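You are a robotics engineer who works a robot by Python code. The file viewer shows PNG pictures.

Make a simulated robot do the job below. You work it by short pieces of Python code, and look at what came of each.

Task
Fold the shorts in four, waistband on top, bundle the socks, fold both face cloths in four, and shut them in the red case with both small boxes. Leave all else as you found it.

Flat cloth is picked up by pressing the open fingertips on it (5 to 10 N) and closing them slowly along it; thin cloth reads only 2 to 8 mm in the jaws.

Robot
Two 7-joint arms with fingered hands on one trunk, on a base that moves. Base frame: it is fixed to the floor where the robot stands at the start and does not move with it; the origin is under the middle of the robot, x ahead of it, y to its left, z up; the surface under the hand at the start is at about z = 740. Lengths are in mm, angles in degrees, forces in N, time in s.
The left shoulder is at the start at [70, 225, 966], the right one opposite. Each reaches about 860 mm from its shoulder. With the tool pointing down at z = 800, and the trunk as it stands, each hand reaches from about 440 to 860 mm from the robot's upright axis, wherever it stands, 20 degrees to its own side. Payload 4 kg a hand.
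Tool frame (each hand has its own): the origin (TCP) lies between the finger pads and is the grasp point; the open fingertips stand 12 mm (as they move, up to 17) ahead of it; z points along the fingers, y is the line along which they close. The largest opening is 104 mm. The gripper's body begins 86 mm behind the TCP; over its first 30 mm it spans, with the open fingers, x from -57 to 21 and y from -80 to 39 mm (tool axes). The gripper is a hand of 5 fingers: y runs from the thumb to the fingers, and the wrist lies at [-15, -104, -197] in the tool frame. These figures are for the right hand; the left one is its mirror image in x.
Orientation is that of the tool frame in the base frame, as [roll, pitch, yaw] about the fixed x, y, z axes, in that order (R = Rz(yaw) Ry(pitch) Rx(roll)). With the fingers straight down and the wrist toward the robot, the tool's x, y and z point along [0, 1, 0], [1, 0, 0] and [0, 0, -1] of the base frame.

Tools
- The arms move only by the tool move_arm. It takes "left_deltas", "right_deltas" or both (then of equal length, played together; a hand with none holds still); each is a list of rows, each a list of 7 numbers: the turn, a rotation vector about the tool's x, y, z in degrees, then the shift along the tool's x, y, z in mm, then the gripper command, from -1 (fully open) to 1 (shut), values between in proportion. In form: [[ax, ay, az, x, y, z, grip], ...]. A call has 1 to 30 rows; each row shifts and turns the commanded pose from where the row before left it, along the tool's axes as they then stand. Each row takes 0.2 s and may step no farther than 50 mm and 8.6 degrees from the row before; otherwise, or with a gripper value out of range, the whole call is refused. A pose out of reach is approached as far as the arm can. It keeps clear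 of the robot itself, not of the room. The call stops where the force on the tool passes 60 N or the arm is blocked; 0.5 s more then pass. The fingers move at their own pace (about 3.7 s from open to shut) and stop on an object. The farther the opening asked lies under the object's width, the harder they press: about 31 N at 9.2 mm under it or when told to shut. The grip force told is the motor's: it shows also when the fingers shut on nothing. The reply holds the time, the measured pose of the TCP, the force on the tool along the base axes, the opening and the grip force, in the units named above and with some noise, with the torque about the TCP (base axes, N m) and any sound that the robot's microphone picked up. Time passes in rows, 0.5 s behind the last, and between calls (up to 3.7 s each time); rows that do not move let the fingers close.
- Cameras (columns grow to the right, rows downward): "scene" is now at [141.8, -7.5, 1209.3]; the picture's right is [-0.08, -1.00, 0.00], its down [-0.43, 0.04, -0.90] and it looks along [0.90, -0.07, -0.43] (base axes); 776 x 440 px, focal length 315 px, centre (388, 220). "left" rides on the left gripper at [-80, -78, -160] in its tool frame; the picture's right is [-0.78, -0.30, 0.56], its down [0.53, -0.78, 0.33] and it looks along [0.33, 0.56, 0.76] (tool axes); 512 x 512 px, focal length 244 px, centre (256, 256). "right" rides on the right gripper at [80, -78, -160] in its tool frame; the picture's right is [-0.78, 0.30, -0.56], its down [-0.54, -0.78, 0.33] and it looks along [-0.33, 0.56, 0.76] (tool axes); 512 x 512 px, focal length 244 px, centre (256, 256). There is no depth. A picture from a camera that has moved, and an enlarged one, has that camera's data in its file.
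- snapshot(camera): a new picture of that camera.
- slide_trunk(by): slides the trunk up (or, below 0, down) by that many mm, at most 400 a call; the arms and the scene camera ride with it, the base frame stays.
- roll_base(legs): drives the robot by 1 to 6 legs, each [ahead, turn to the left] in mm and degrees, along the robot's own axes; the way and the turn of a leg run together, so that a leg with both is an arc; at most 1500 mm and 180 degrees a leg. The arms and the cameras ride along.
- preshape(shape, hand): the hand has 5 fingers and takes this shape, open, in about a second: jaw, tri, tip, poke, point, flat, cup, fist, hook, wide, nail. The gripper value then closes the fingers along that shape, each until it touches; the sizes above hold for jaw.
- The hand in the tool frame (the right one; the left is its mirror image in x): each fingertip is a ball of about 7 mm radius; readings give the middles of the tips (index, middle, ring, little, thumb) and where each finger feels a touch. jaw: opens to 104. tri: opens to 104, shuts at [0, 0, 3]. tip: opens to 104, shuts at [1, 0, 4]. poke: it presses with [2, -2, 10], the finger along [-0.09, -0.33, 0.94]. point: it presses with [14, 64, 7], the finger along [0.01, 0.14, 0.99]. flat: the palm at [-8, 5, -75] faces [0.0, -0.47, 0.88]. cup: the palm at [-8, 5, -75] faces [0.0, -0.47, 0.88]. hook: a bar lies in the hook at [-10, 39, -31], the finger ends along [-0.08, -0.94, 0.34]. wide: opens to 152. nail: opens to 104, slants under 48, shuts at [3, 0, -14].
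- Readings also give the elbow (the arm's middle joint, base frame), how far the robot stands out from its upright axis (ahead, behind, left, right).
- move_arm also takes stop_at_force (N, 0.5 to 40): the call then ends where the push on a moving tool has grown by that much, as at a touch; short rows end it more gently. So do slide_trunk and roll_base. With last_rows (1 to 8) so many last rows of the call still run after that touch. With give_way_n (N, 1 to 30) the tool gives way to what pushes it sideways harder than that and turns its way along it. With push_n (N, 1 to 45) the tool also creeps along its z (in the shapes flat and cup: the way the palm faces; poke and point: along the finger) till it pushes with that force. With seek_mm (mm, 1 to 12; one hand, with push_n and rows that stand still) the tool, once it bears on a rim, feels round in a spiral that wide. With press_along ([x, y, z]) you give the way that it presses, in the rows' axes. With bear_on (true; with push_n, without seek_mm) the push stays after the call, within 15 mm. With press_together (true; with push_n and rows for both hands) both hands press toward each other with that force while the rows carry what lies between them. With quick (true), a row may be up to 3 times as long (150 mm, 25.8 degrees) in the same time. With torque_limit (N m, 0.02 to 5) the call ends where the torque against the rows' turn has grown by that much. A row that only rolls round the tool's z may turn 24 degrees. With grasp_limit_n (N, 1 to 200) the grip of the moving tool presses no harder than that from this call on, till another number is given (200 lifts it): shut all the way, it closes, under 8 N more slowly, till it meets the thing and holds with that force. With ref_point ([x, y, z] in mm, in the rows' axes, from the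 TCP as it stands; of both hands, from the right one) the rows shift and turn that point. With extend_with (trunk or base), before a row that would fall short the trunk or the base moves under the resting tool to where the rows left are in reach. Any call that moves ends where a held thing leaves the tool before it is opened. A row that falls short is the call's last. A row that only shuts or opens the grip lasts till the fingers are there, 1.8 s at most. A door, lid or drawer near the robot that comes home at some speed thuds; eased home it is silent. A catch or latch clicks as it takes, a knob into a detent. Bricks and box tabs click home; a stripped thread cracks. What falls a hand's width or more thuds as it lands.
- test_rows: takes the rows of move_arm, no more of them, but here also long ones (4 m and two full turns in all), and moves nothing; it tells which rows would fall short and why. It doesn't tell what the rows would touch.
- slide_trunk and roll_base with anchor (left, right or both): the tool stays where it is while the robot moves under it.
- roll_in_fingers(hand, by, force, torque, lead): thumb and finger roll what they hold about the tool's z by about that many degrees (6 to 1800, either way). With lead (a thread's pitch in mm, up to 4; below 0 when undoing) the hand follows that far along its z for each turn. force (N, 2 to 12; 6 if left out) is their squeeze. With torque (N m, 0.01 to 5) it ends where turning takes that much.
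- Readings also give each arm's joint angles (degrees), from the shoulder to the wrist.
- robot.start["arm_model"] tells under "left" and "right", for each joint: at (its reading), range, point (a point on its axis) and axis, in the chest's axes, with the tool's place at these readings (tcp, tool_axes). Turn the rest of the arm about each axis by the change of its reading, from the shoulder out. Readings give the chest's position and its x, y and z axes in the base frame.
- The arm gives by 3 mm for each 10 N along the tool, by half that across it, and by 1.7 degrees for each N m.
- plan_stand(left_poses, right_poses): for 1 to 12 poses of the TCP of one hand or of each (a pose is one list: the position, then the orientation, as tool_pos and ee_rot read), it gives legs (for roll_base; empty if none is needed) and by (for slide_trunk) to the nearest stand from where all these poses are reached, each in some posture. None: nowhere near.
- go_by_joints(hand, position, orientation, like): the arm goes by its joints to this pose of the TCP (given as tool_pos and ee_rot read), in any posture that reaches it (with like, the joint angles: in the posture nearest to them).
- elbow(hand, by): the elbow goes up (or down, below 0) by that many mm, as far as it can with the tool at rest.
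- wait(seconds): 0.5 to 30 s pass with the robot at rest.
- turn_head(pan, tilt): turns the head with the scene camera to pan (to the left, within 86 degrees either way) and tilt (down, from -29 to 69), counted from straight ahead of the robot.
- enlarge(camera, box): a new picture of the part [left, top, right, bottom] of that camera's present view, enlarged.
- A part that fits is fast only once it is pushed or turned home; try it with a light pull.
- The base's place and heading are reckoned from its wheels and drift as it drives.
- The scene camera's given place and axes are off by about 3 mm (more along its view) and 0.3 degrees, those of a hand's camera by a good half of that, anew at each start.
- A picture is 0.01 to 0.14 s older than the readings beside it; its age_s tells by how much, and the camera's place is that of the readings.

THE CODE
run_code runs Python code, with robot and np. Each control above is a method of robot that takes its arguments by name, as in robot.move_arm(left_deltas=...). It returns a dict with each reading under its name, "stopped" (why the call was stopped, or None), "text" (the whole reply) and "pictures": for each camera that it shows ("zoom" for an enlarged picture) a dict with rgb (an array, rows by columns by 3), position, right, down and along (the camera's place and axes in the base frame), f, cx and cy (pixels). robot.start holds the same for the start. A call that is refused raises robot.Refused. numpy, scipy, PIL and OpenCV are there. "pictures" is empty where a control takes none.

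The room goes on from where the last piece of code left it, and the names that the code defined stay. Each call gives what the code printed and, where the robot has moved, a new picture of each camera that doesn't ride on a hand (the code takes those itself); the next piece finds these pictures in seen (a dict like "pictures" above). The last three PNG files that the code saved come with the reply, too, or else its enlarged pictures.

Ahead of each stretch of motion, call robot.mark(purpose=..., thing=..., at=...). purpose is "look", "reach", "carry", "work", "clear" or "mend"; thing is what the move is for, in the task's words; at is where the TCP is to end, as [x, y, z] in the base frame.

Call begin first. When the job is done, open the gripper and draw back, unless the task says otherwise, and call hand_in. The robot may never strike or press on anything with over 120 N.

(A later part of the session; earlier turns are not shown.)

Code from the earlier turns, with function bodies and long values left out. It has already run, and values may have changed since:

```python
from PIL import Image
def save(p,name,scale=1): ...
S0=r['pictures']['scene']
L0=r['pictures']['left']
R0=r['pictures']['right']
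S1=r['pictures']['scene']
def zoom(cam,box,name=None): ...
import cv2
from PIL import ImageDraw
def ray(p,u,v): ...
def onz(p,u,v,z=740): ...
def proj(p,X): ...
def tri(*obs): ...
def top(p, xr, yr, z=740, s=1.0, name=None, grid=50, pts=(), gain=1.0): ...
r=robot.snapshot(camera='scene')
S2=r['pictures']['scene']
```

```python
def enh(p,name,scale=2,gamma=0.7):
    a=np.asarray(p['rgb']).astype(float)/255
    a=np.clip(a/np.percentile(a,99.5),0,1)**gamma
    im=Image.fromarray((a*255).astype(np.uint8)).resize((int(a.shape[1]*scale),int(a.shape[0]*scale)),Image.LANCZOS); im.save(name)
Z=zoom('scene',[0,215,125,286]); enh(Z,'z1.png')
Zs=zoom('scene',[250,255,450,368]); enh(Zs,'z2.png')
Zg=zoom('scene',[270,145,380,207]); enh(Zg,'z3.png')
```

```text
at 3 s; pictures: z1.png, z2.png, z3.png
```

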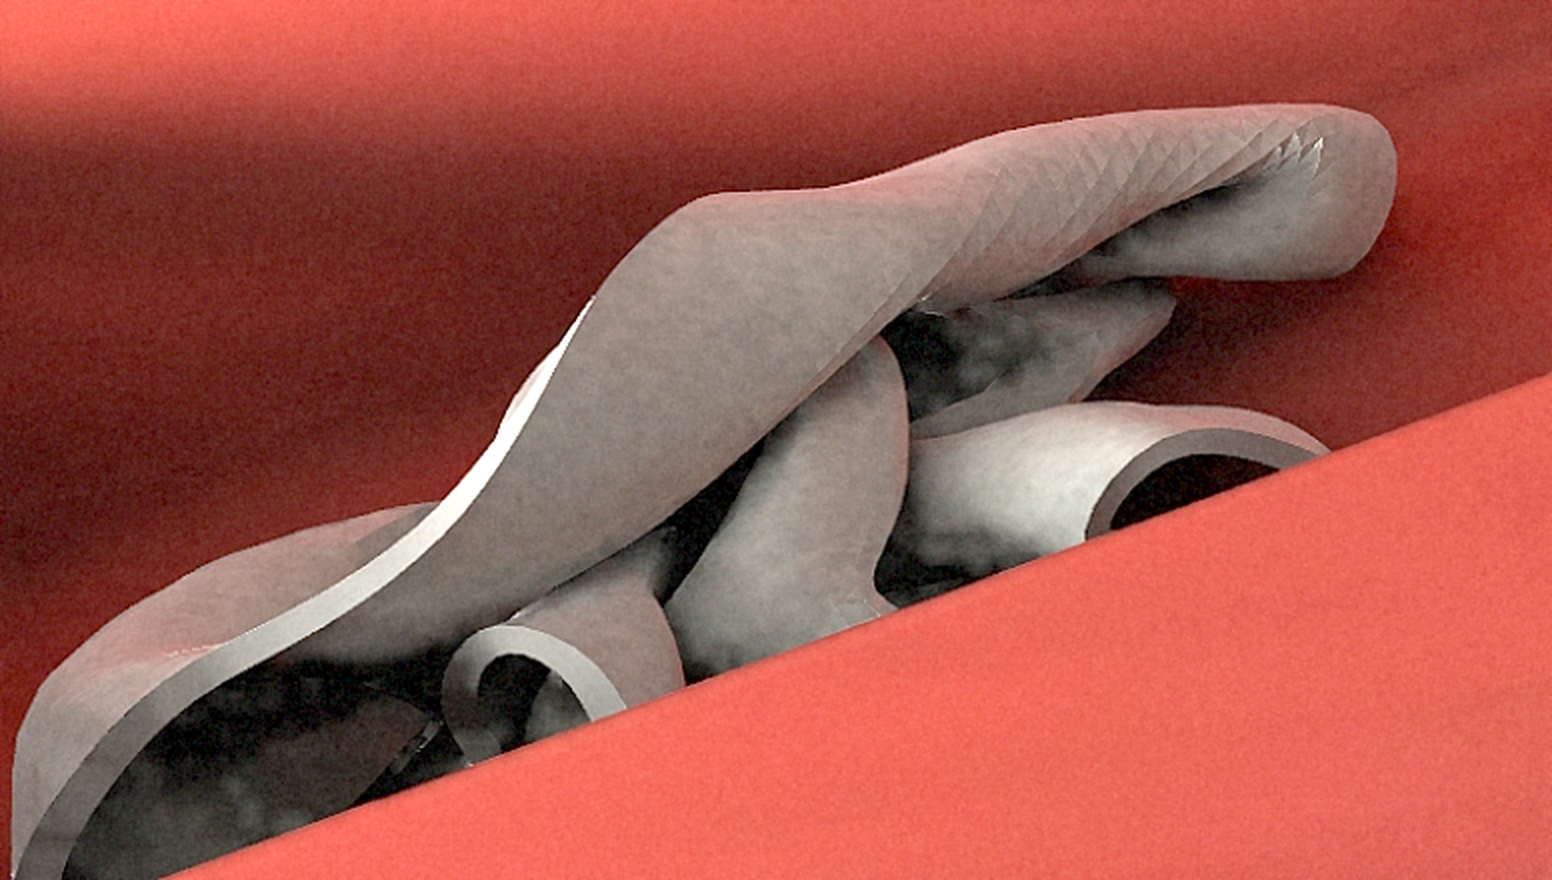

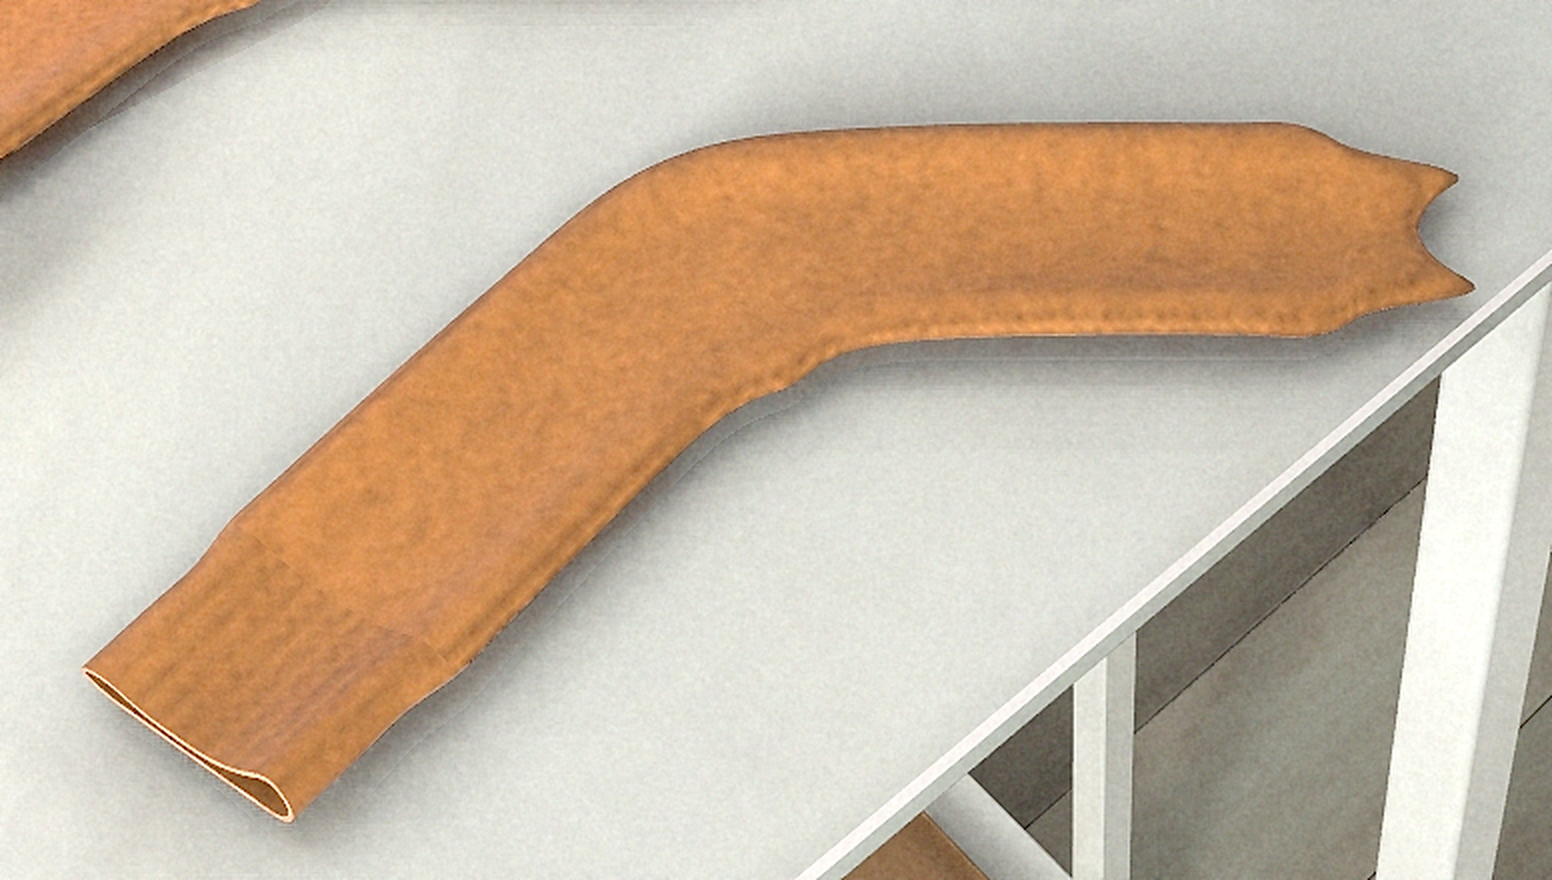

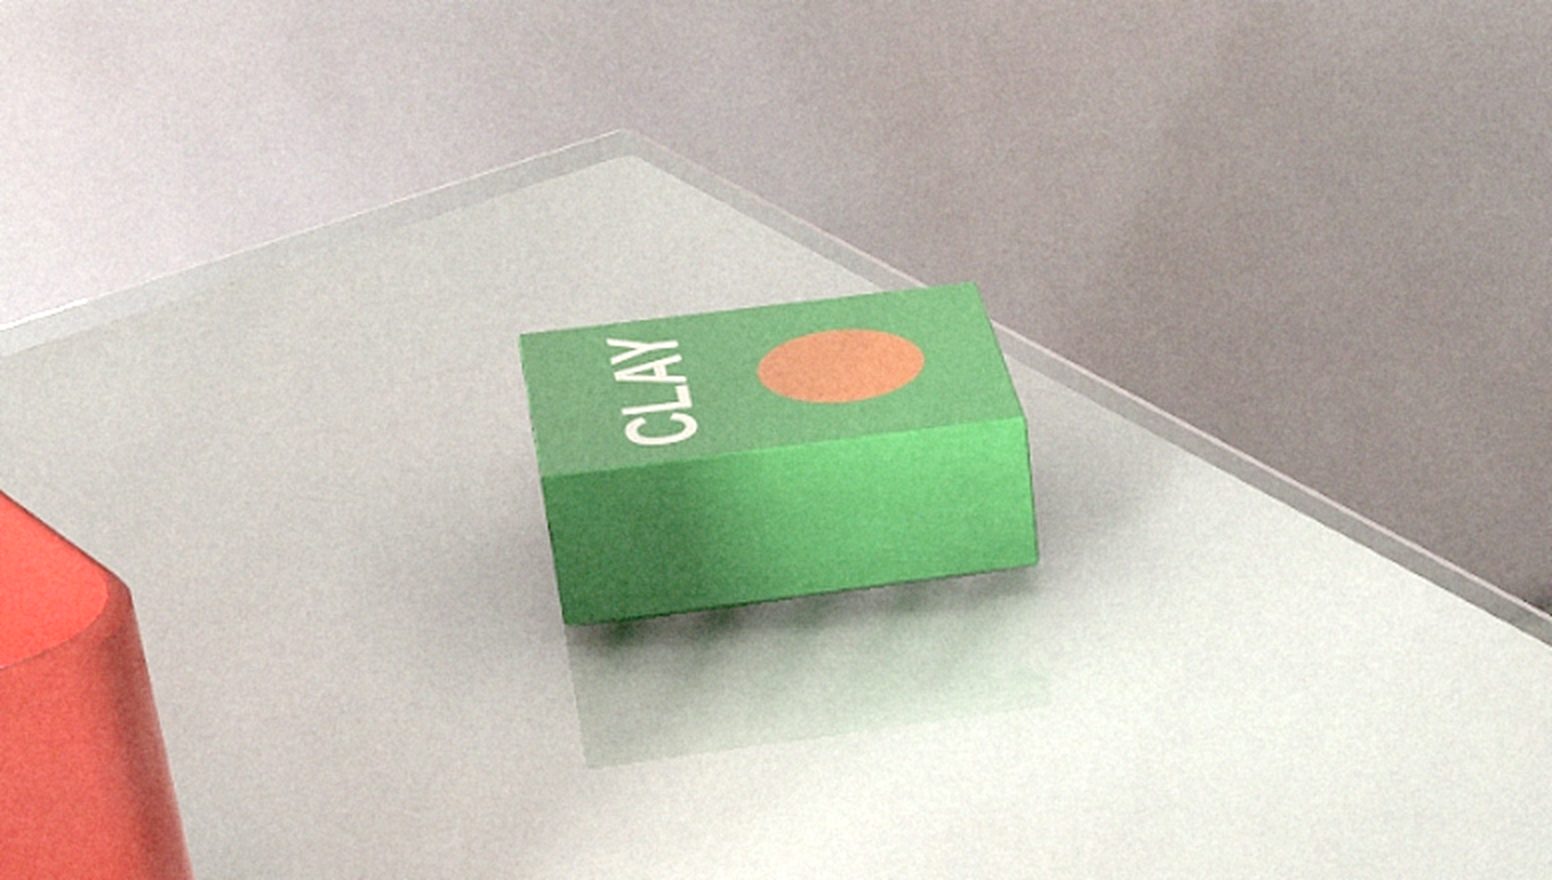

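```python
from scipy.spatial.transform import Rotation as Rot, Slerp
from scipy.optimize import least_squares
AM=robot.start['arm_model']
def fk(side,q,full=False):
    m=AM[side]; R=np.eye(3); t=np.zeros(3); pts=[]
    for i in range(7):
        a=np.array(m['axis'][i]);a=a/np.linalg.norm(a);p=np.array(m['point'][i])
        pts.append(R@p+t)
        Ri=Rot.from_rotvec(a*np.radians(q[i]-m['at'][i])).as_matrix()
        t=R@(p-Ri@p)+t; R=R@Ri
    P=R@np.array(m['tcp'])+t; Rt=R@np.array(m['tool_axes']).T
    return (P,Rt,np.array(pts)) if full else (P,Rt)
def E2R(e): return Rot.from_euler('xyz',e,degrees=True).as_matrix()
def R2E(R): return Rot.from_matrix(R).as_euler('xyz',degrees=True)
def Rz(a): return Rot.from_euler('z',a,degrees=True).as_matrix()
def Rax(ax,a):
    ax=np.array(ax,float); return Rot.from_rotvec(ax/np.linalg.norm(ax)*np.radians(a)).as_matrix()
RD=E2R([180,0,90])
def down(yaw=0): return Rz(yaw)@RD   # yaw = heading of the thumb->fingers line
def ik(side,P,R,q0,base=(0,0,0),cz=966,w=0.02):
    Rb=Rz(base[2]); Pc=Rb.T@(np.array(P,float)-np.array([base[0],base[1],cz])); Rc=Rb.T@R
    rg=np.array(AM[side]['range']); q0=np.clip(np.array(q0,float),rg[:,0]+3.1,rg[:,1]-3.1)
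    def f(q):
        p,r=fk(side,q)
        return np.r_[p-Pc,Rot.from_matrix(r@Rc.T).as_rotvec()*300,w*(q-q0)]
    s=least_squares(f,q0,bounds=(rg[:,0]+3,rg[:,1]-3),max_nfev=60)
    e=f(s.x); return s.x,np.linalg.norm(e[:3]),np.degrees(np.linalg.norm(e[3:6])/300)
for sd in('left','right'):
    P,R,pts=fk(sd,AM[sd]['at'],True); print(P,pts.round(0), np.linalg.norm(pts[3]-pts[1]),np.linalg.norm(pts[5]-pts[3]))
# case
print('lid top L',tri((S0,435/2,194/2),(L0,349/2,253/2)))
print('lid top R',tri((S0,824/2,187/2),(R0,624/2,128/2),(S2,372/2,52/2)))
print('hinge L',tri((S0,472/2,418/2),(L0,513/2,407/2),(R0,119/2,57/2),(S1,959/2,152/2)))
print('hinge R',tri((S0,826/2,388/2),(L0,813/2,123/2),(R0,489/2,313/2),(S2,458/2,298/2)))
print('rim FL',tri((S0,423/2,535/2),(L0,622/2,549/2),(S1,889/2,252/2)))
print('rim FR',tri((S0,895/2,481/2),(R0,441/2,456/2),(S2,556/2,377/2),(S1,1487/2,386/2)))
print('tab L',tri((S0,607/2,169/2),(L0,468/2,60/2)))
print('tab R',tri((S0,671/2,167/2),(S2,118/2,29/2)))
print('label',tri((S0,641/2,552/2),(L0,790/2,449/2),(R0,184/2,361/2)))
print(robot.test_rows(left_deltas=[[0,0,0,0,0,400,-1]]))
```

```text
[542.1 278.4 242.9] [[ 70. 155.   0.]
 [ 70. 225.   0.]
 [117. 282.  66.]
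 [236. 398. 228.]
 [303. 377. 301.]
 [438. 294. 440.]
 [471. 294. 396.]] 330.562823076038 310.5974082312987
[ 474.6 -182.9  246.7] [[  70. -155.    0.]
 [  70. -225.    0.]
 [ 108. -278.   74.]
 [ 207. -384.  256.]
 [ 262. -334.  324.]
 [ 370. -198.  444.]
 [ 403. -198.  400.]] 330.5496029342646 310.6516055004384
lid top L (array([1072.7,  371.2, 1140.1]), [1.4, 1.4])
lid top R (array([1162.5, -163.3, 1141.1]), [2.5, 5.0, 2.5])
hinge L (array([1011.2,  361.2,  841.9]), [0.7, 1.5, 1.7, 2.0])
hinge R (array([1092.5, -167.7,  840.5]), [0.7, 4.3, 3.9, 1.5])
rim FL (array([715.5, 312.8, 834.8]), [2.4, 0.5, 2.1])
rim FR (array([ 802.7, -210.8,  830.6]), [2.7, 0.8, 0.3, 2.7])
tab L (array([1113.2,  149.3, 1167.6]), [1.6, 1.6])
tab R (array([1174.1,   63.6, 1168.5]), [0.0, 0.0])
label (array([735.6,  96.4, 788.5]), [1.2, 0.7, 0.7])
{'stopped': None, 'text': 'every row is in reach\nleft fingertips at the last pose, as now bent (base frame): [[600.0, 271.0, 806.0], [601.0, 288.0, 805.0], [602.0, 305.0, 809.0], [599.0, 320.0, 828.0], [483.0, 278.0, 807.0]]', 'every row is in reach': '', 'left fingertips at the last pose, as now bent (base frame)': [[600.0, 271.0, 806.0], [601.0, 288.0, 805.0], [602.0, 305.0, 809.0], [599.0, 320.0, 828.0], [483.0, 278.0, 807.0]], 'pictures': {}}
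at 3 s; pictures: scene
```

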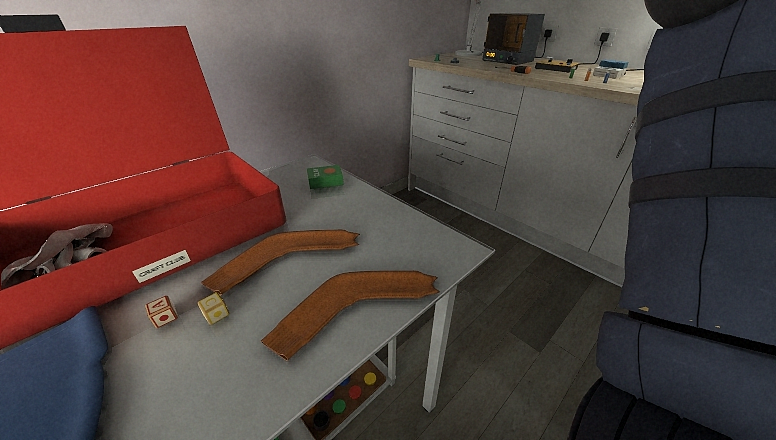

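```python
print('post foot',onz(S1,782/2,710/2,0),'left foot',onz(S1,560/2,598/2,0),'table leg L',onz(S1,495/2,652/2,0))
print('right post',onz(S2,783/2,770/2,0),'table leg R',onz(S2,858/2,822/2,0))
for z in (100,200,300):
    print(z,[onz(R0,u/2,v/2,z).round() for u,v in((10,774),(80,805),(122,880),(118,960))], onz(L0,995/2,935/2,z).round())
print('stool',[onz(L0,300/2,870/2,z).round() for z in (450,600)],[onz(L0,330/2,800/2,z).round() for z in (450,600)],[onz(L0,340/2,942/2,z).round() for z in (450,600)])
def pose(p,R): return list(np.round(p,1))+list(np.round(R2E(R),1))
import inspect
print([m for m in dir(robot) if not m.startswith('_')])
r=robot.plan_stand(left_poses=[pose([660,205,750],down(14)),pose([565,545,750],down(14))],right_poses=[pose([420,190,750],down(14)),pose([360,420,750],down(14))])
print(r)
```

```text
post foot [509.55240701 308.92892406   0.        ] left foot [432.69724877 827.42742769   0.        ] table leg L [276.49484192 839.37869768   0.        ]
right post [ 620.80105352 -415.78811225    0.        ] table leg R [ 469.79892703 -471.24205446    0.        ]
100 [array([258.,  45., 100.]), array([247., -76., 100.]), array([ 165., -207.,  100.]), array([  66., -271.,  100.])] [137. 220. 100.]
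200 [array([269.,  33., 200.]), array([259., -78., 200.]), array([ 184., -198.,  200.]), array([  92., -258.,  200.])] [163. 218. 200.]
300 [array([280.,  22., 300.]), array([271., -80., 300.]), array([ 202., -190.,  300.]), array([ 118., -245.,  300.])] [189. 216. 300.]
stool [array([ 605., 1468.,  450.]), array([ 582., 1261.,  600.])] [array([ 721., 1339.,  450.]), array([ 679., 1153.,  600.])] [array([ 442., 1345.,  450.]), array([ 445., 1158.,  600.])]
['Refused', 'start']
{'stopped': None, 'text': 'legs: [[0.0, 71.6], [237.2, 0.0], [0.0, -71.6]]\nby: -100.0', 'legs': [[0.0, 71.6], [237.2, 0.0], [0.0, -71.6]], 'by': -100.0, 'pictures': {}}
at 3 s; pictures: scene
```

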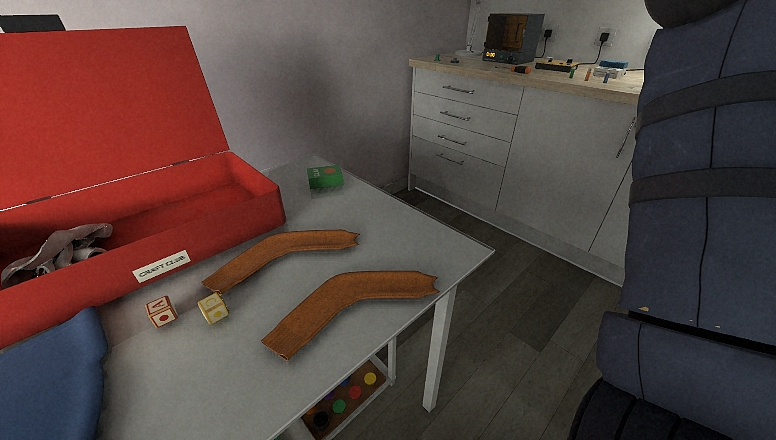

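```python
ST={'r':robot.start}
def upd(r):
    if isinstance(r,dict) and 'left_tool_pos' in r: ST['r']=r
    return r
upd(r if 'left_tool_pos' in r else robot.start)
def cur(side):
    r=ST['r']; return np.array(r[side+'_tool_pos'],float),E2R(r[side+'_ee_rot'])
def gv(w): return float(np.clip(1-2*w/104.,-1,1))
def rows_of(P0,R0,seq):
    rows=[]
    for P,R,g in seq:
        rv=Rot.from_matrix(R0.T@R).as_rotvec(degrees=True); d=R0.T@(np.array(P,float)-P0)
        rows.append([*map(float,rv),*map(float,d),float(g)]); P0=np.array(P,float);R0=R
    return rows
def remap(P,R,stand,dz=0):
    # pose seen from a would-be stand -> same pose relative to the present stand
    bx,by,bh=ST['r']['robot x, y, heading']
    Rm=Rz(bh-stand[2]); Q=Rm@(np.array(P,float)-np.array([stand[0],stand[1],0]))+np.array([bx,by,-dz])
    return Q,Rm@R
def test(L=None,R=None,stand=None,dz=0,short=True):
    kw={}
    if stand is None: stand=ST['r']['robot x, y, heading']
    for sd,seq in(('left',L),('right',R)):
        if seq is None: continue
        s2=[(*remap(q[0],q[1],stand,dz),q[2] if len(q)>2 else 0) for q in seq]
        kw[sd+'_deltas']=rows_of(*cur(sd),s2)
    try: t=robot.test_rows(**kw)['text']
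    except robot.Refused as e: return 'REFUSED '+str(e)
    if short: t='\n'.join(l for l in t.split('\n') if 'fingertips' not in l)
    return t
SO=np.array([352,298,0.]); SA=14.5
def sh(s,t,z): return SO+Rz(SA)@np.array([s,t,z])
def fold1(yl,yr):
    L=[(sh(262,-195,900),down(SA+yl))];R=[(sh(38,-125,880),down(SA+yr))]
    for a in np.linspace(0,180,7):
        c,s_=np.cos(np.radians(a)),np.sin(np.radians(a))
        L.append((sh(262,-195*c,750+170*s_),down(SA+yl)));R.append((sh(38,-125*c,750+110*s_),down(SA+yr)))
    return L,R
for stand in [(-1,206,14.5),(20,230,8),(30,300,0),(20,260,5)]:
  for dz in (0,100):
    for yl,yr in((-80,60),(-70,45)):
        L,R=fold1(yl,yr)
        print(stand,dz,yl,yr,test(L,R,stand,dz)[:400])
```

```text
(-1, 206, 14.5) 0 -80 60 left hand would fall short: row 1 (row 1: the arm is stretched; short by 9.0 mm and 1.0 degrees; another posture of the arm reaches the last pose; with extend_with the robot looks for a place from which the rows are in reach)
(-1, 206, 14.5) 0 -70 45 every row is in reach
(-1, 206, 14.5) 100 -80 60 left hand would fall short: row 2 (row 2: the arm would meet the robot's body; short by 16.0 mm and 0.0 degrees; another posture of the arm reaches the last pose; with extend_with the robot looks for a place from which the rows are in reach)
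(-1, 206, 14.5) 100 -70 45 every row is in reach
(20, 230, 8) 0 -80 60 every row is in reach
(20, 230, 8) 0 -70 45 every row is in reach
(20, 230, 8) 100 -80 60 every row is in reach
(20, 230, 8) 100 -70 45 every row is in reach
(30, 300, 0) 0 -80 60 right hand would fall short: row 1, 2, 3, 4 (row 1: joint 7 at its end (1 is at the shoulder); short by 19.0 mm and 5.0 degrees; another posture of the arm reaches the last pose; with extend_with the robot looks for a place from which the rows are in reach)
(30, 300, 0) 0 -70 45 every row is in reach
(30, 300, 0) 100 -80 60 right hand would fall short: row 1, 2 (row 1: joint 7 at its end (1 is at the shoulder); short by 50.0 mm and 10.0 degrees; another posture of the arm reaches the last pose; with extend_with the robot looks for a place from which the rows are in reach)
(30, 300, 0) 100 -70 45 every row is in reach
(20, 260, 5) 0 -80 60 right hand would fall short: row 2, 3 (row 2: joint 7 at its end (1 is at the shoulder); short by 115.0 mm and 1.0 degrees; another posture of the arm reaches the last pose; with extend_with the robot looks for a place from which the rows are in reach)
(20, 260, 5) 0 -70 45 every row is in reach
(20, 260, 5) 100 -80 60 right hand would fall short: row 1 (row 1: joint 7 at its end (1 is at the shoulder); short by 13.0 mm and 3.0 degrees; another posture of the arm reaches the last pose; with extend_with the robot looks for a place from which the rows are in reach)
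(20, 260, 5) 100 -70 45 every row is in reach
at 3 s; pictures: scene
```

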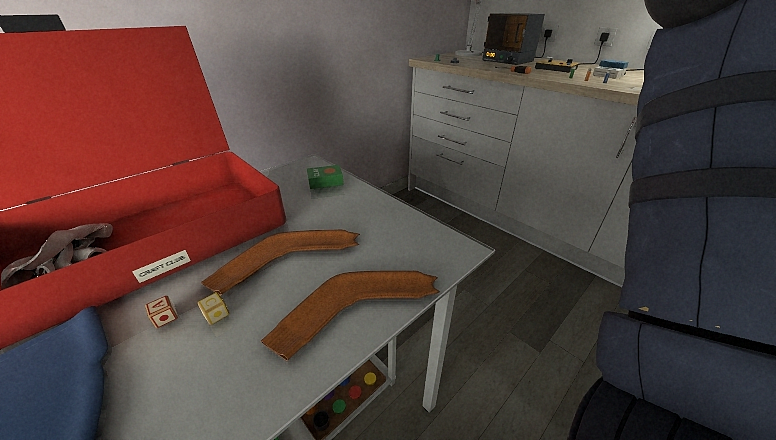

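```python
def brief(r,sides=('left','right')):
    upd(r)
    print('t',r.get('clock'),'stopped:',r.get('stopped'),'base',r.get('robot x, y, heading'),'chest z',r.get('chest position',[0,0,0])[2])
    for s in sides:
        print(' ',s,'pos',r[s+'_tool_pos'],'rot',r[s+'_ee_rot'],'F',r[s+'_ft_force'],'w',r[s+'_width'],'gf',r[s+'_gripper_force'],'elbow',r[s+'_elbow'],'q',r[s+'_joint angles'])
    known=('clock','left_tool_pos','left_ee_rot','left_ft_force','left_ft_torque','left_width','left_gripper_force','left_shape','left_fingertips','left_joint angles','left_elbow','right_tool_pos','right_ee_rot','right_ft_force','right_ft_torque','right_width','right_gripper_force','right_shape','right_fingertips','right_joint angles','right_elbow','trunk travel','robot x, y','stands out','chest','head pan')
    for l in r['text'].split('\n'):
        if not l.startswith(known): print('  >',l)
def snap(cam='scene',name=None,scale=2):
    p=robot.snapshot(camera=cam)['pictures'][cam]
    if name: save(p,name,scale)
    return p
robot.mark(purpose="reach", thing="shorts", at=[640,170,900])
brief(robot.turn_head(pan=0,tilt=40))
brief(robot.slide_trunk(by=100))
brief(robot.roll_base(legs=[[0,84],[229,0]]))
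S3=snap('scene','s3.png')
snap('left','l.png'); R3=snap('right','r.png')
```

```text
t 4.7 stopped: None base [-3.6, 2.4, 0.2] chest z 965.9
  left pos [542.5, 278.5, 1208.6] rot [180.0, 0.1, 89.7] F [0.3, 0.2, 0.1] w 103.7 gf 0.1 elbow [236.0, 398.0, 1193.0] q [144.5, 34.9, -99.2, 58.6, 102.0, -98.1, 23.3]
  right pos [474.9, -182.8, 1212.4] rot [179.9, 0.0, 90.0] F [0.0, 0.0, 0.1] w 103.7 gf 0.0 elbow [207.0, -384.0, 1222.0] q [152.6, 32.1, -101.5, 73.7, -70.0, 98.3, -139.2]
t 6.5 stopped: None base [-3.6, 2.4, 0.2] chest z 1066.2
  left pos [543.2, 278.4, 1307.2] rot [-179.9, 0.1, 89.7] F [0.5, -1.0, 0.4] w 103.7 gf 0.1 elbow [237.0, 399.0, 1293.0] q [144.4, 35.1, -99.2, 58.9, 101.9, -98.0, 23.4]
  right pos [475.8, -182.7, 1311.2] rot [-180.0, 0.0, 90.0] F [0.6, -0.1, -0.6] w 103.7 gf 0.1 elbow [207.0, -384.0, 1321.0] q [152.5, 32.2, -101.5, 73.9, -70.1, 98.2, -139.0]
t 12.6 stopped: None base [0.8, 232.0, 89.0] chest z 1066.2
  left pos [-262.5, 778.4, 1309.0] rot [-180.0, 0.1, 178.5] F [0.8, 0.4, -2.2] w 103.7 gf 0.0 elbow [-389.0, 476.0, 1293.0] q [144.3, 35.0, -99.0, 58.7, 101.8, -98.2, 23.3]
  right pos [197.1, 700.4, 1313.0] rot [179.9, 0.0, 178.8] F [-0.1, 0.6, 0.2] w 103.7 gf 0.1 elbow [392.0, 429.0, 1322.0] q [152.5, 32.1, -101.4, 73.7, -70.1, 98.4, -139.1]
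at 13 s; pictures: scene, s3.png, l.png, r.png
```

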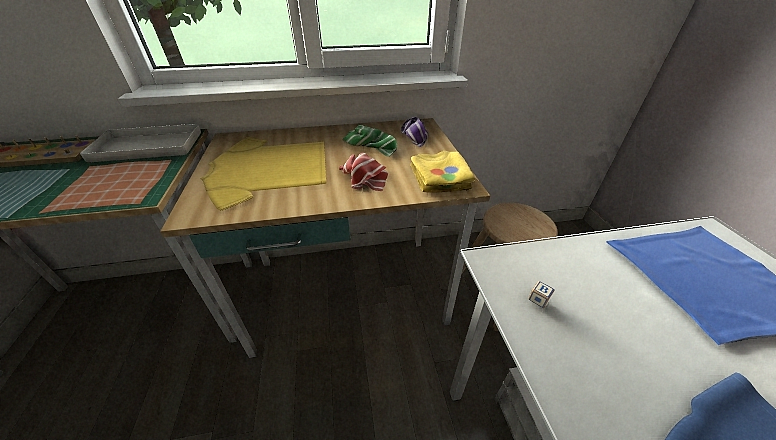

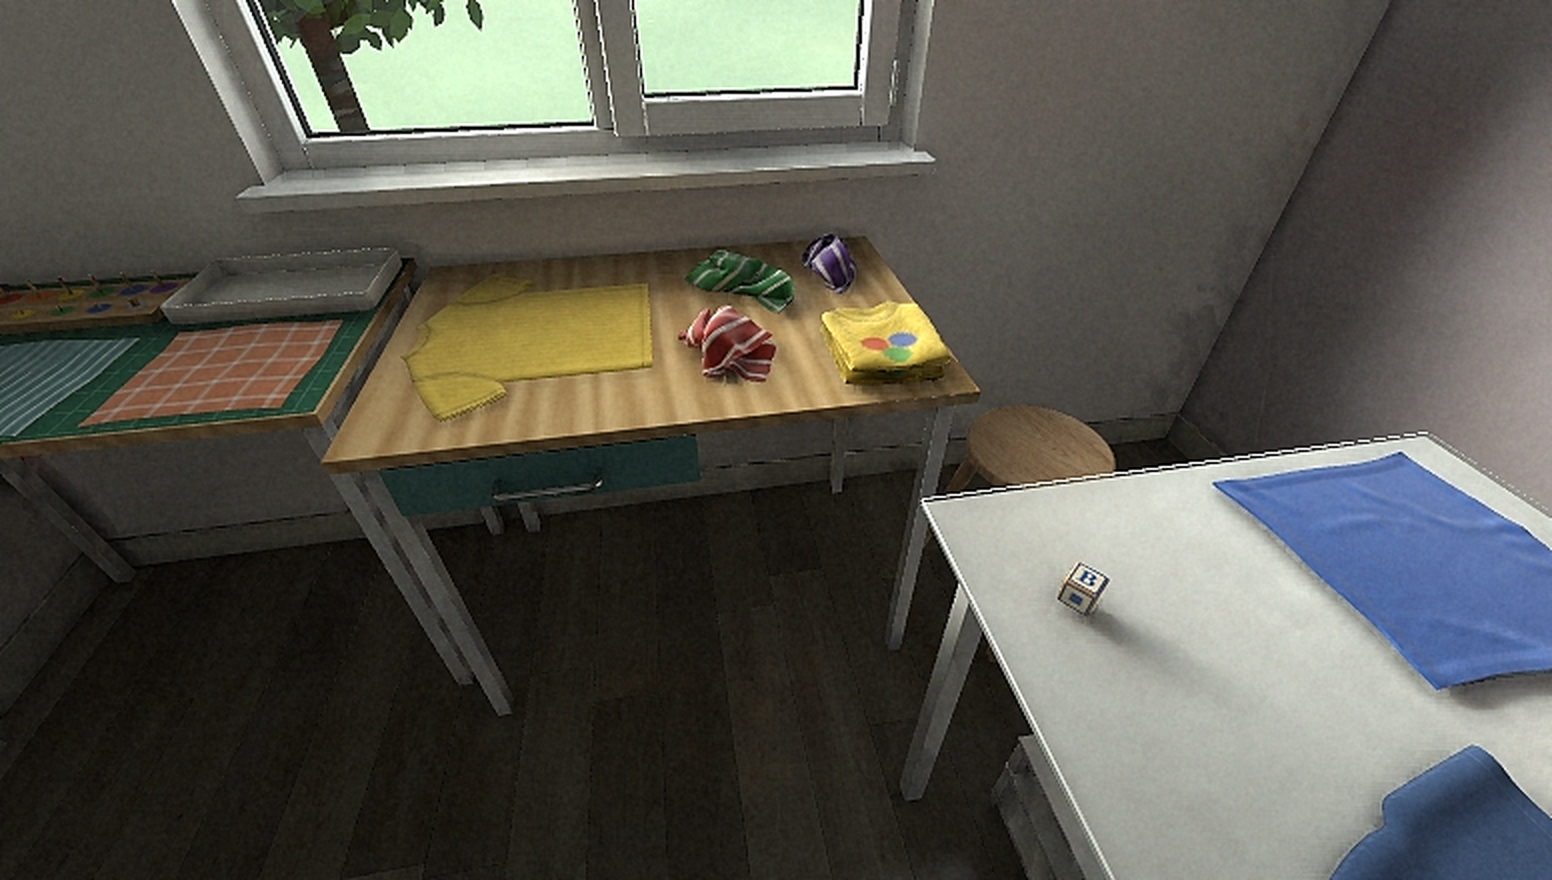

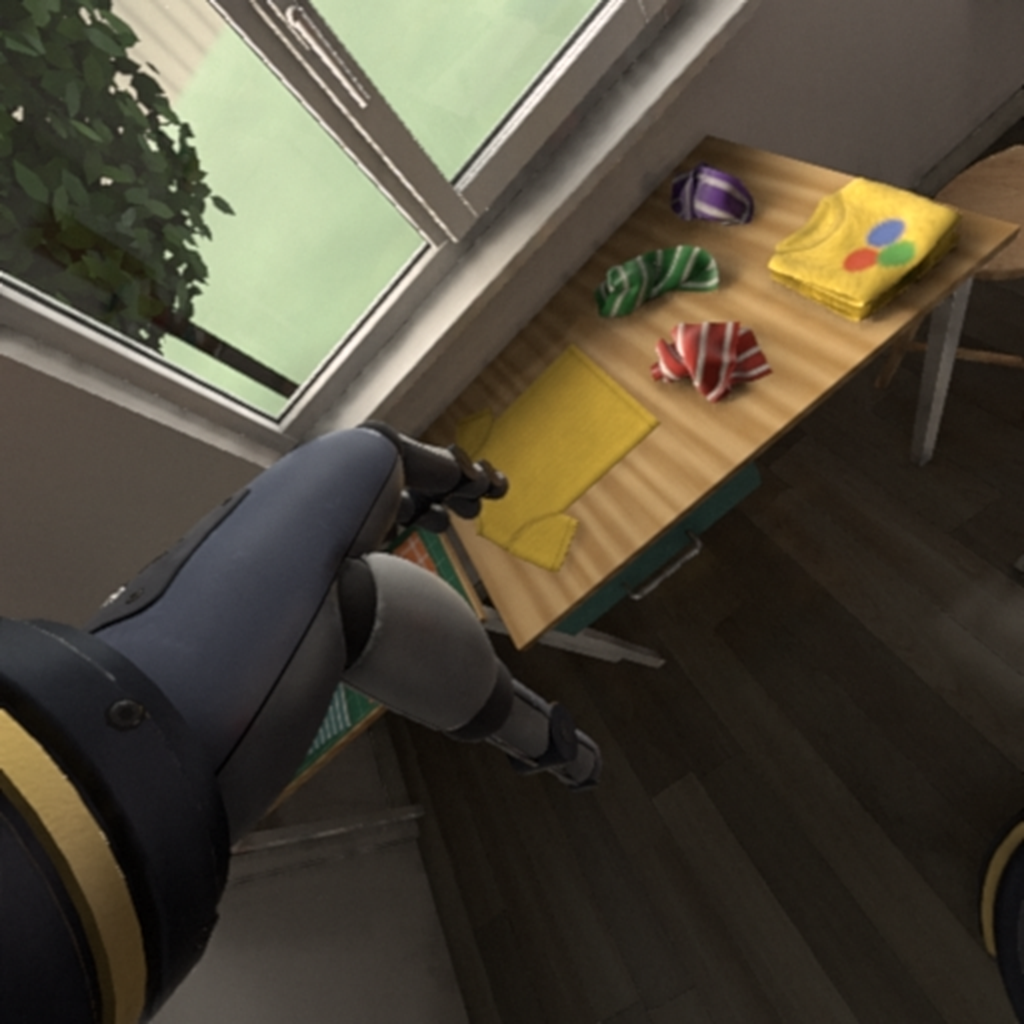

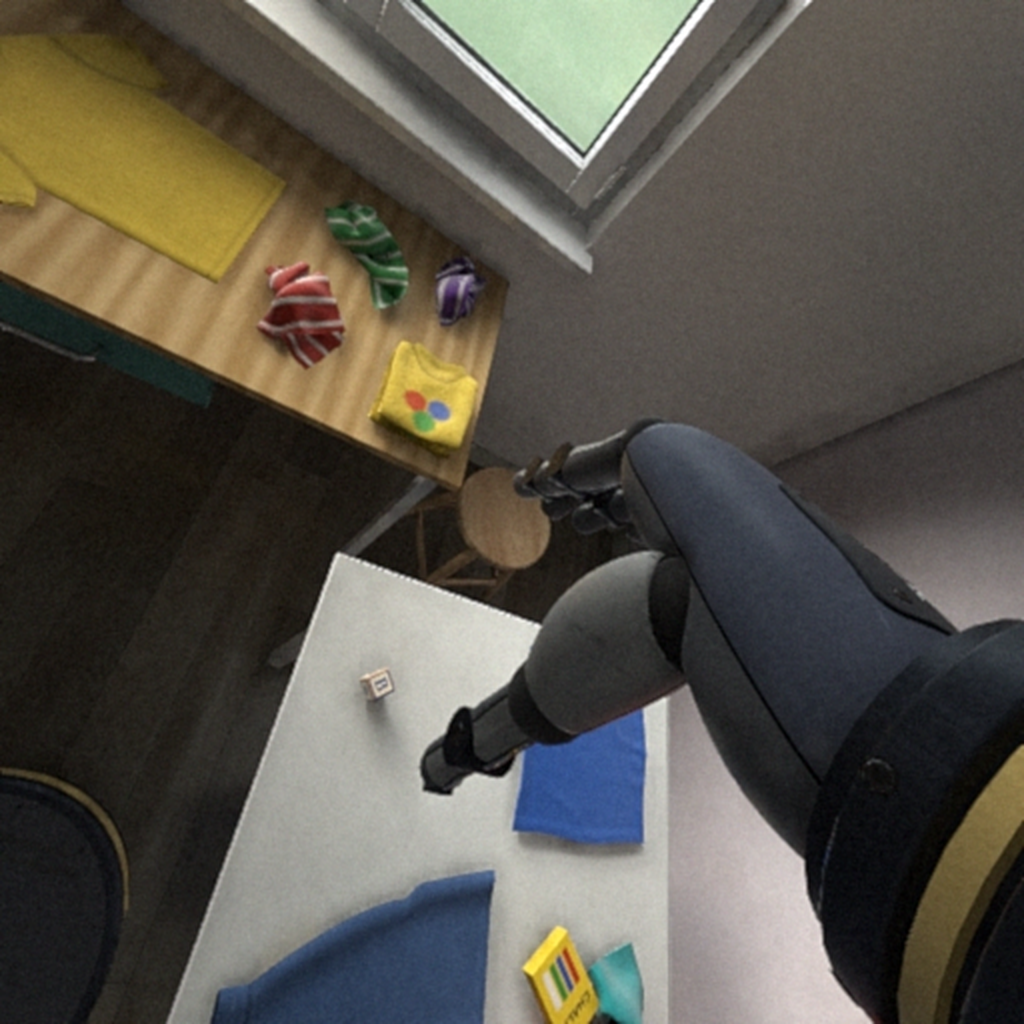

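```python
Z=zoom('scene',[325,105,495,202]); enh(Z,'z1.png',2,1)
Z=zoom('scene',[0,115,210,234]); enh(Z,'z2.png',2,1)
Z=zoom('scene',[600,220,776,350]); enh(Z,'z3.png',2,1)
```

```text
at 13 s; pictures: z1.png, z2.png, z3.png
```

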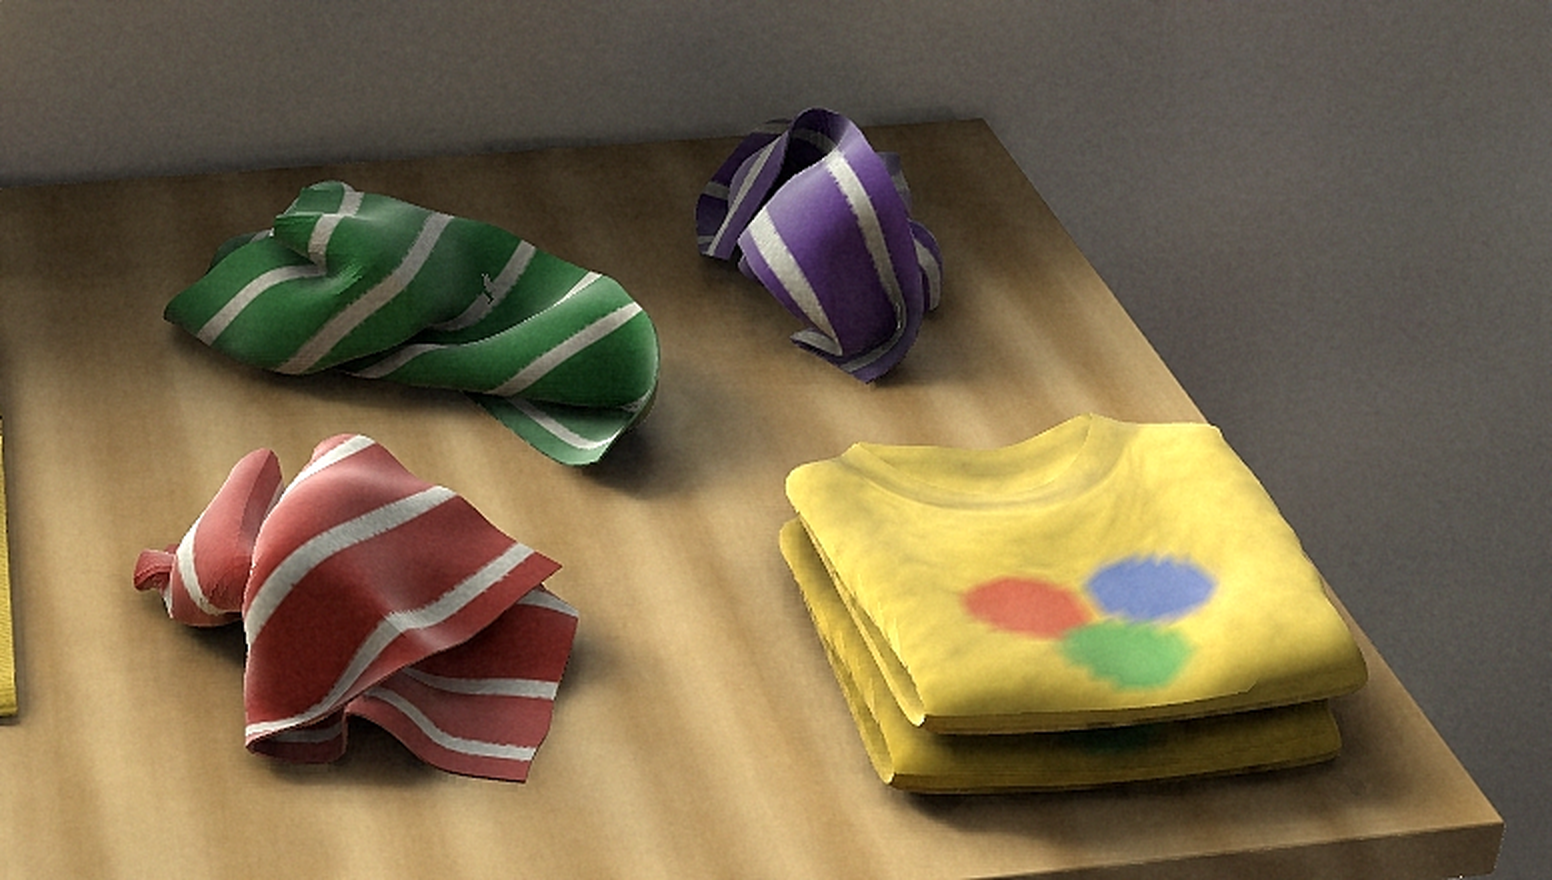

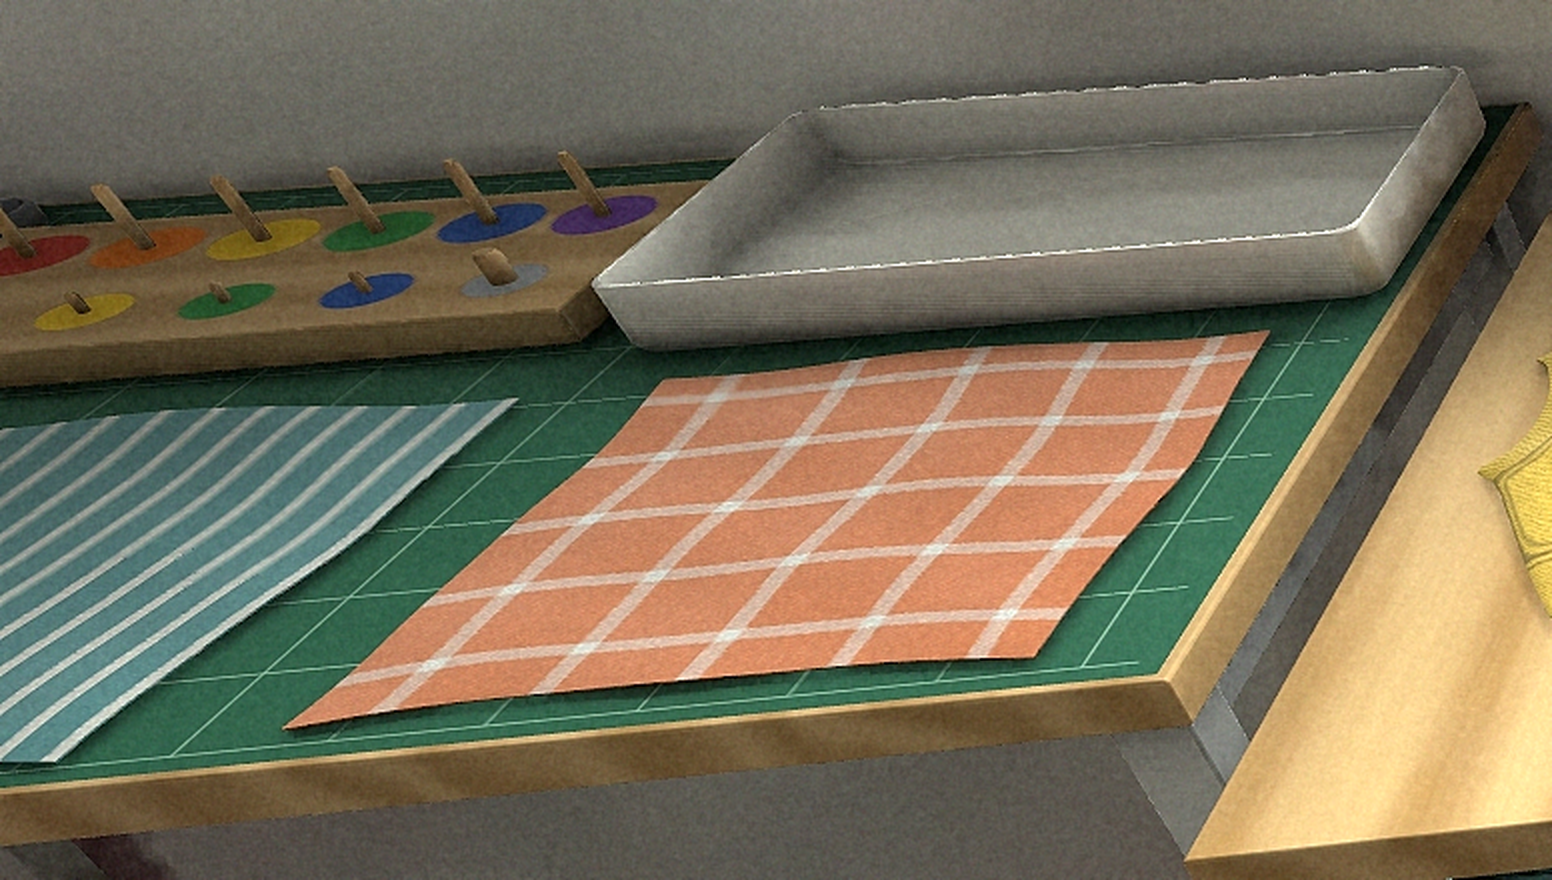

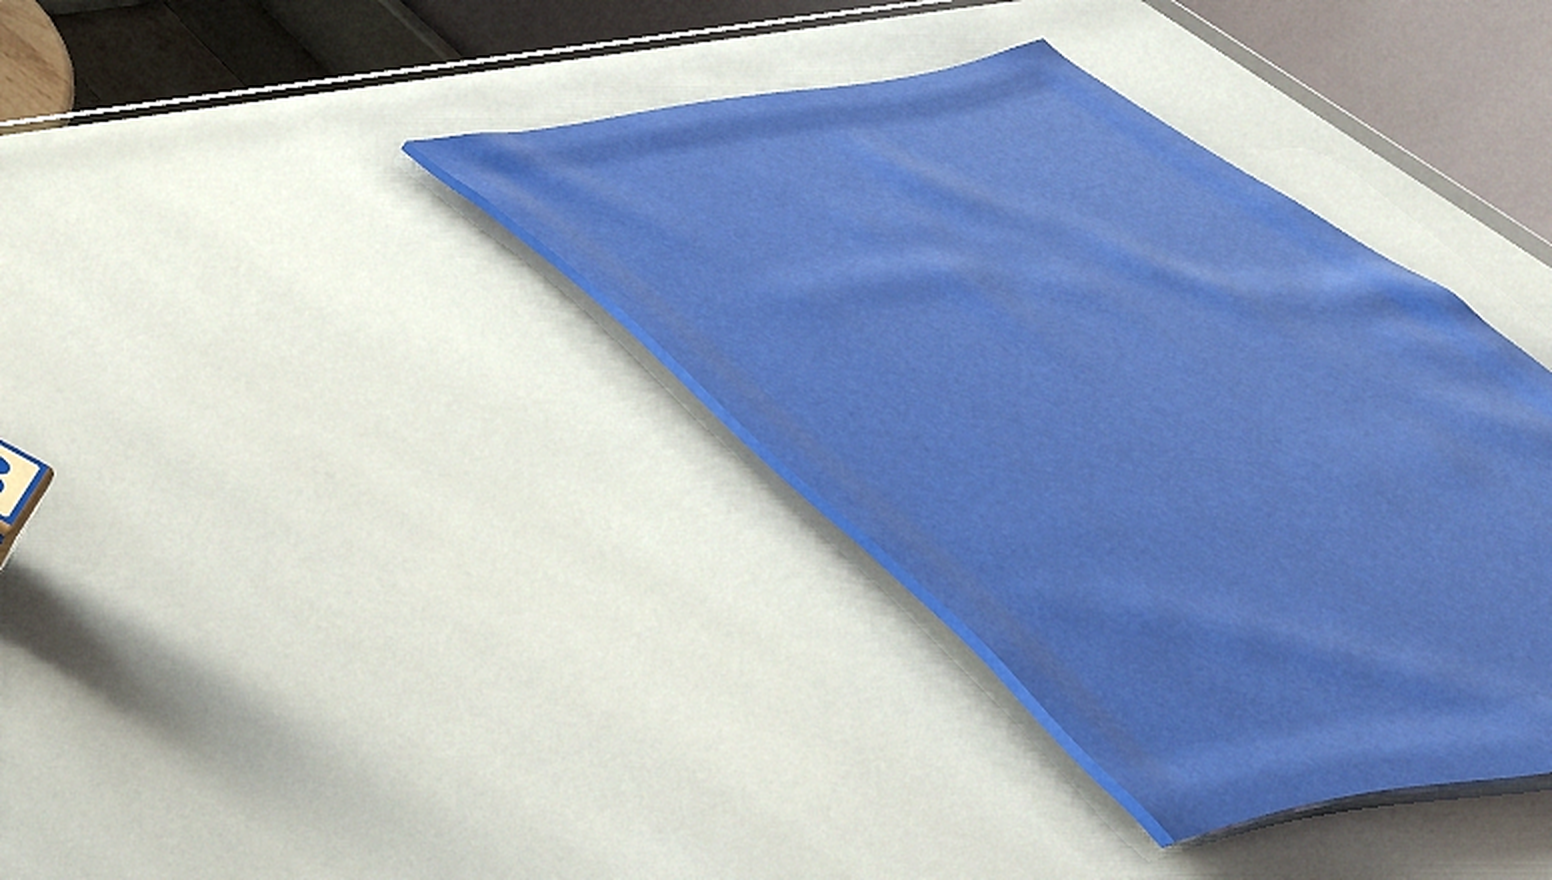

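```python
brief(robot.roll_base(legs=[[0,-81],[25,0]]))
brief(robot.turn_head(pan=6,tilt=52))
S4=snap('scene','s4.png')
top(S4,(250,1050),(-100,800),z=743,s=1.5,name='t1.png',gain=1.2)
```

```text
t 17.6 stopped: None base [30.2, 232.4, 4.9] chest z 1066.2
  left pos [544.6, 555.0, 1308.8] rot [-180.0, 0.1, 94.5] F [0.5, 0.9, -1.2] w 103.7 gf 0.1 elbow [231.0, 649.0, 1293.0] q [144.3, 35.0, -98.9, 58.7, 101.7, -98.2, 23.4]
  right pos [515.3, 89.9, 1313.0] rot [179.9, 0.0, 94.8] F [0.3, -1.3, 0.0] w 103.7 gf 0.0 elbow [267.0, -133.0, 1321.0] q [152.5, 32.1, -101.3, 73.7, -70.1, 98.4, -139.1]
t 18.8 stopped: None base [30.2, 232.4, 4.9] chest z 1066.2
  left pos [545.7, 555.0, 1308.5] rot [-180.0, 0.1, 94.5] F [1.6, -0.8, -1.0] w 103.7 gf 0.1 elbow [231.0, 649.0, 1293.0] q [144.3, 35.0, -98.8, 58.7, 101.7, -98.2, 23.4]
  right pos [516.3, 90.0, 1312.8] rot [179.9, 0.0, 94.8] F [0.7, -0.7, -0.2] w 103.7 gf 0.1 elbow [267.0, -133.0, 1322.0] q [152.5, 32.1, -101.3, 73.7, -70.2, 98.4, -139.1]
at 19 s; pictures: scene, s4.png, t1.png
```

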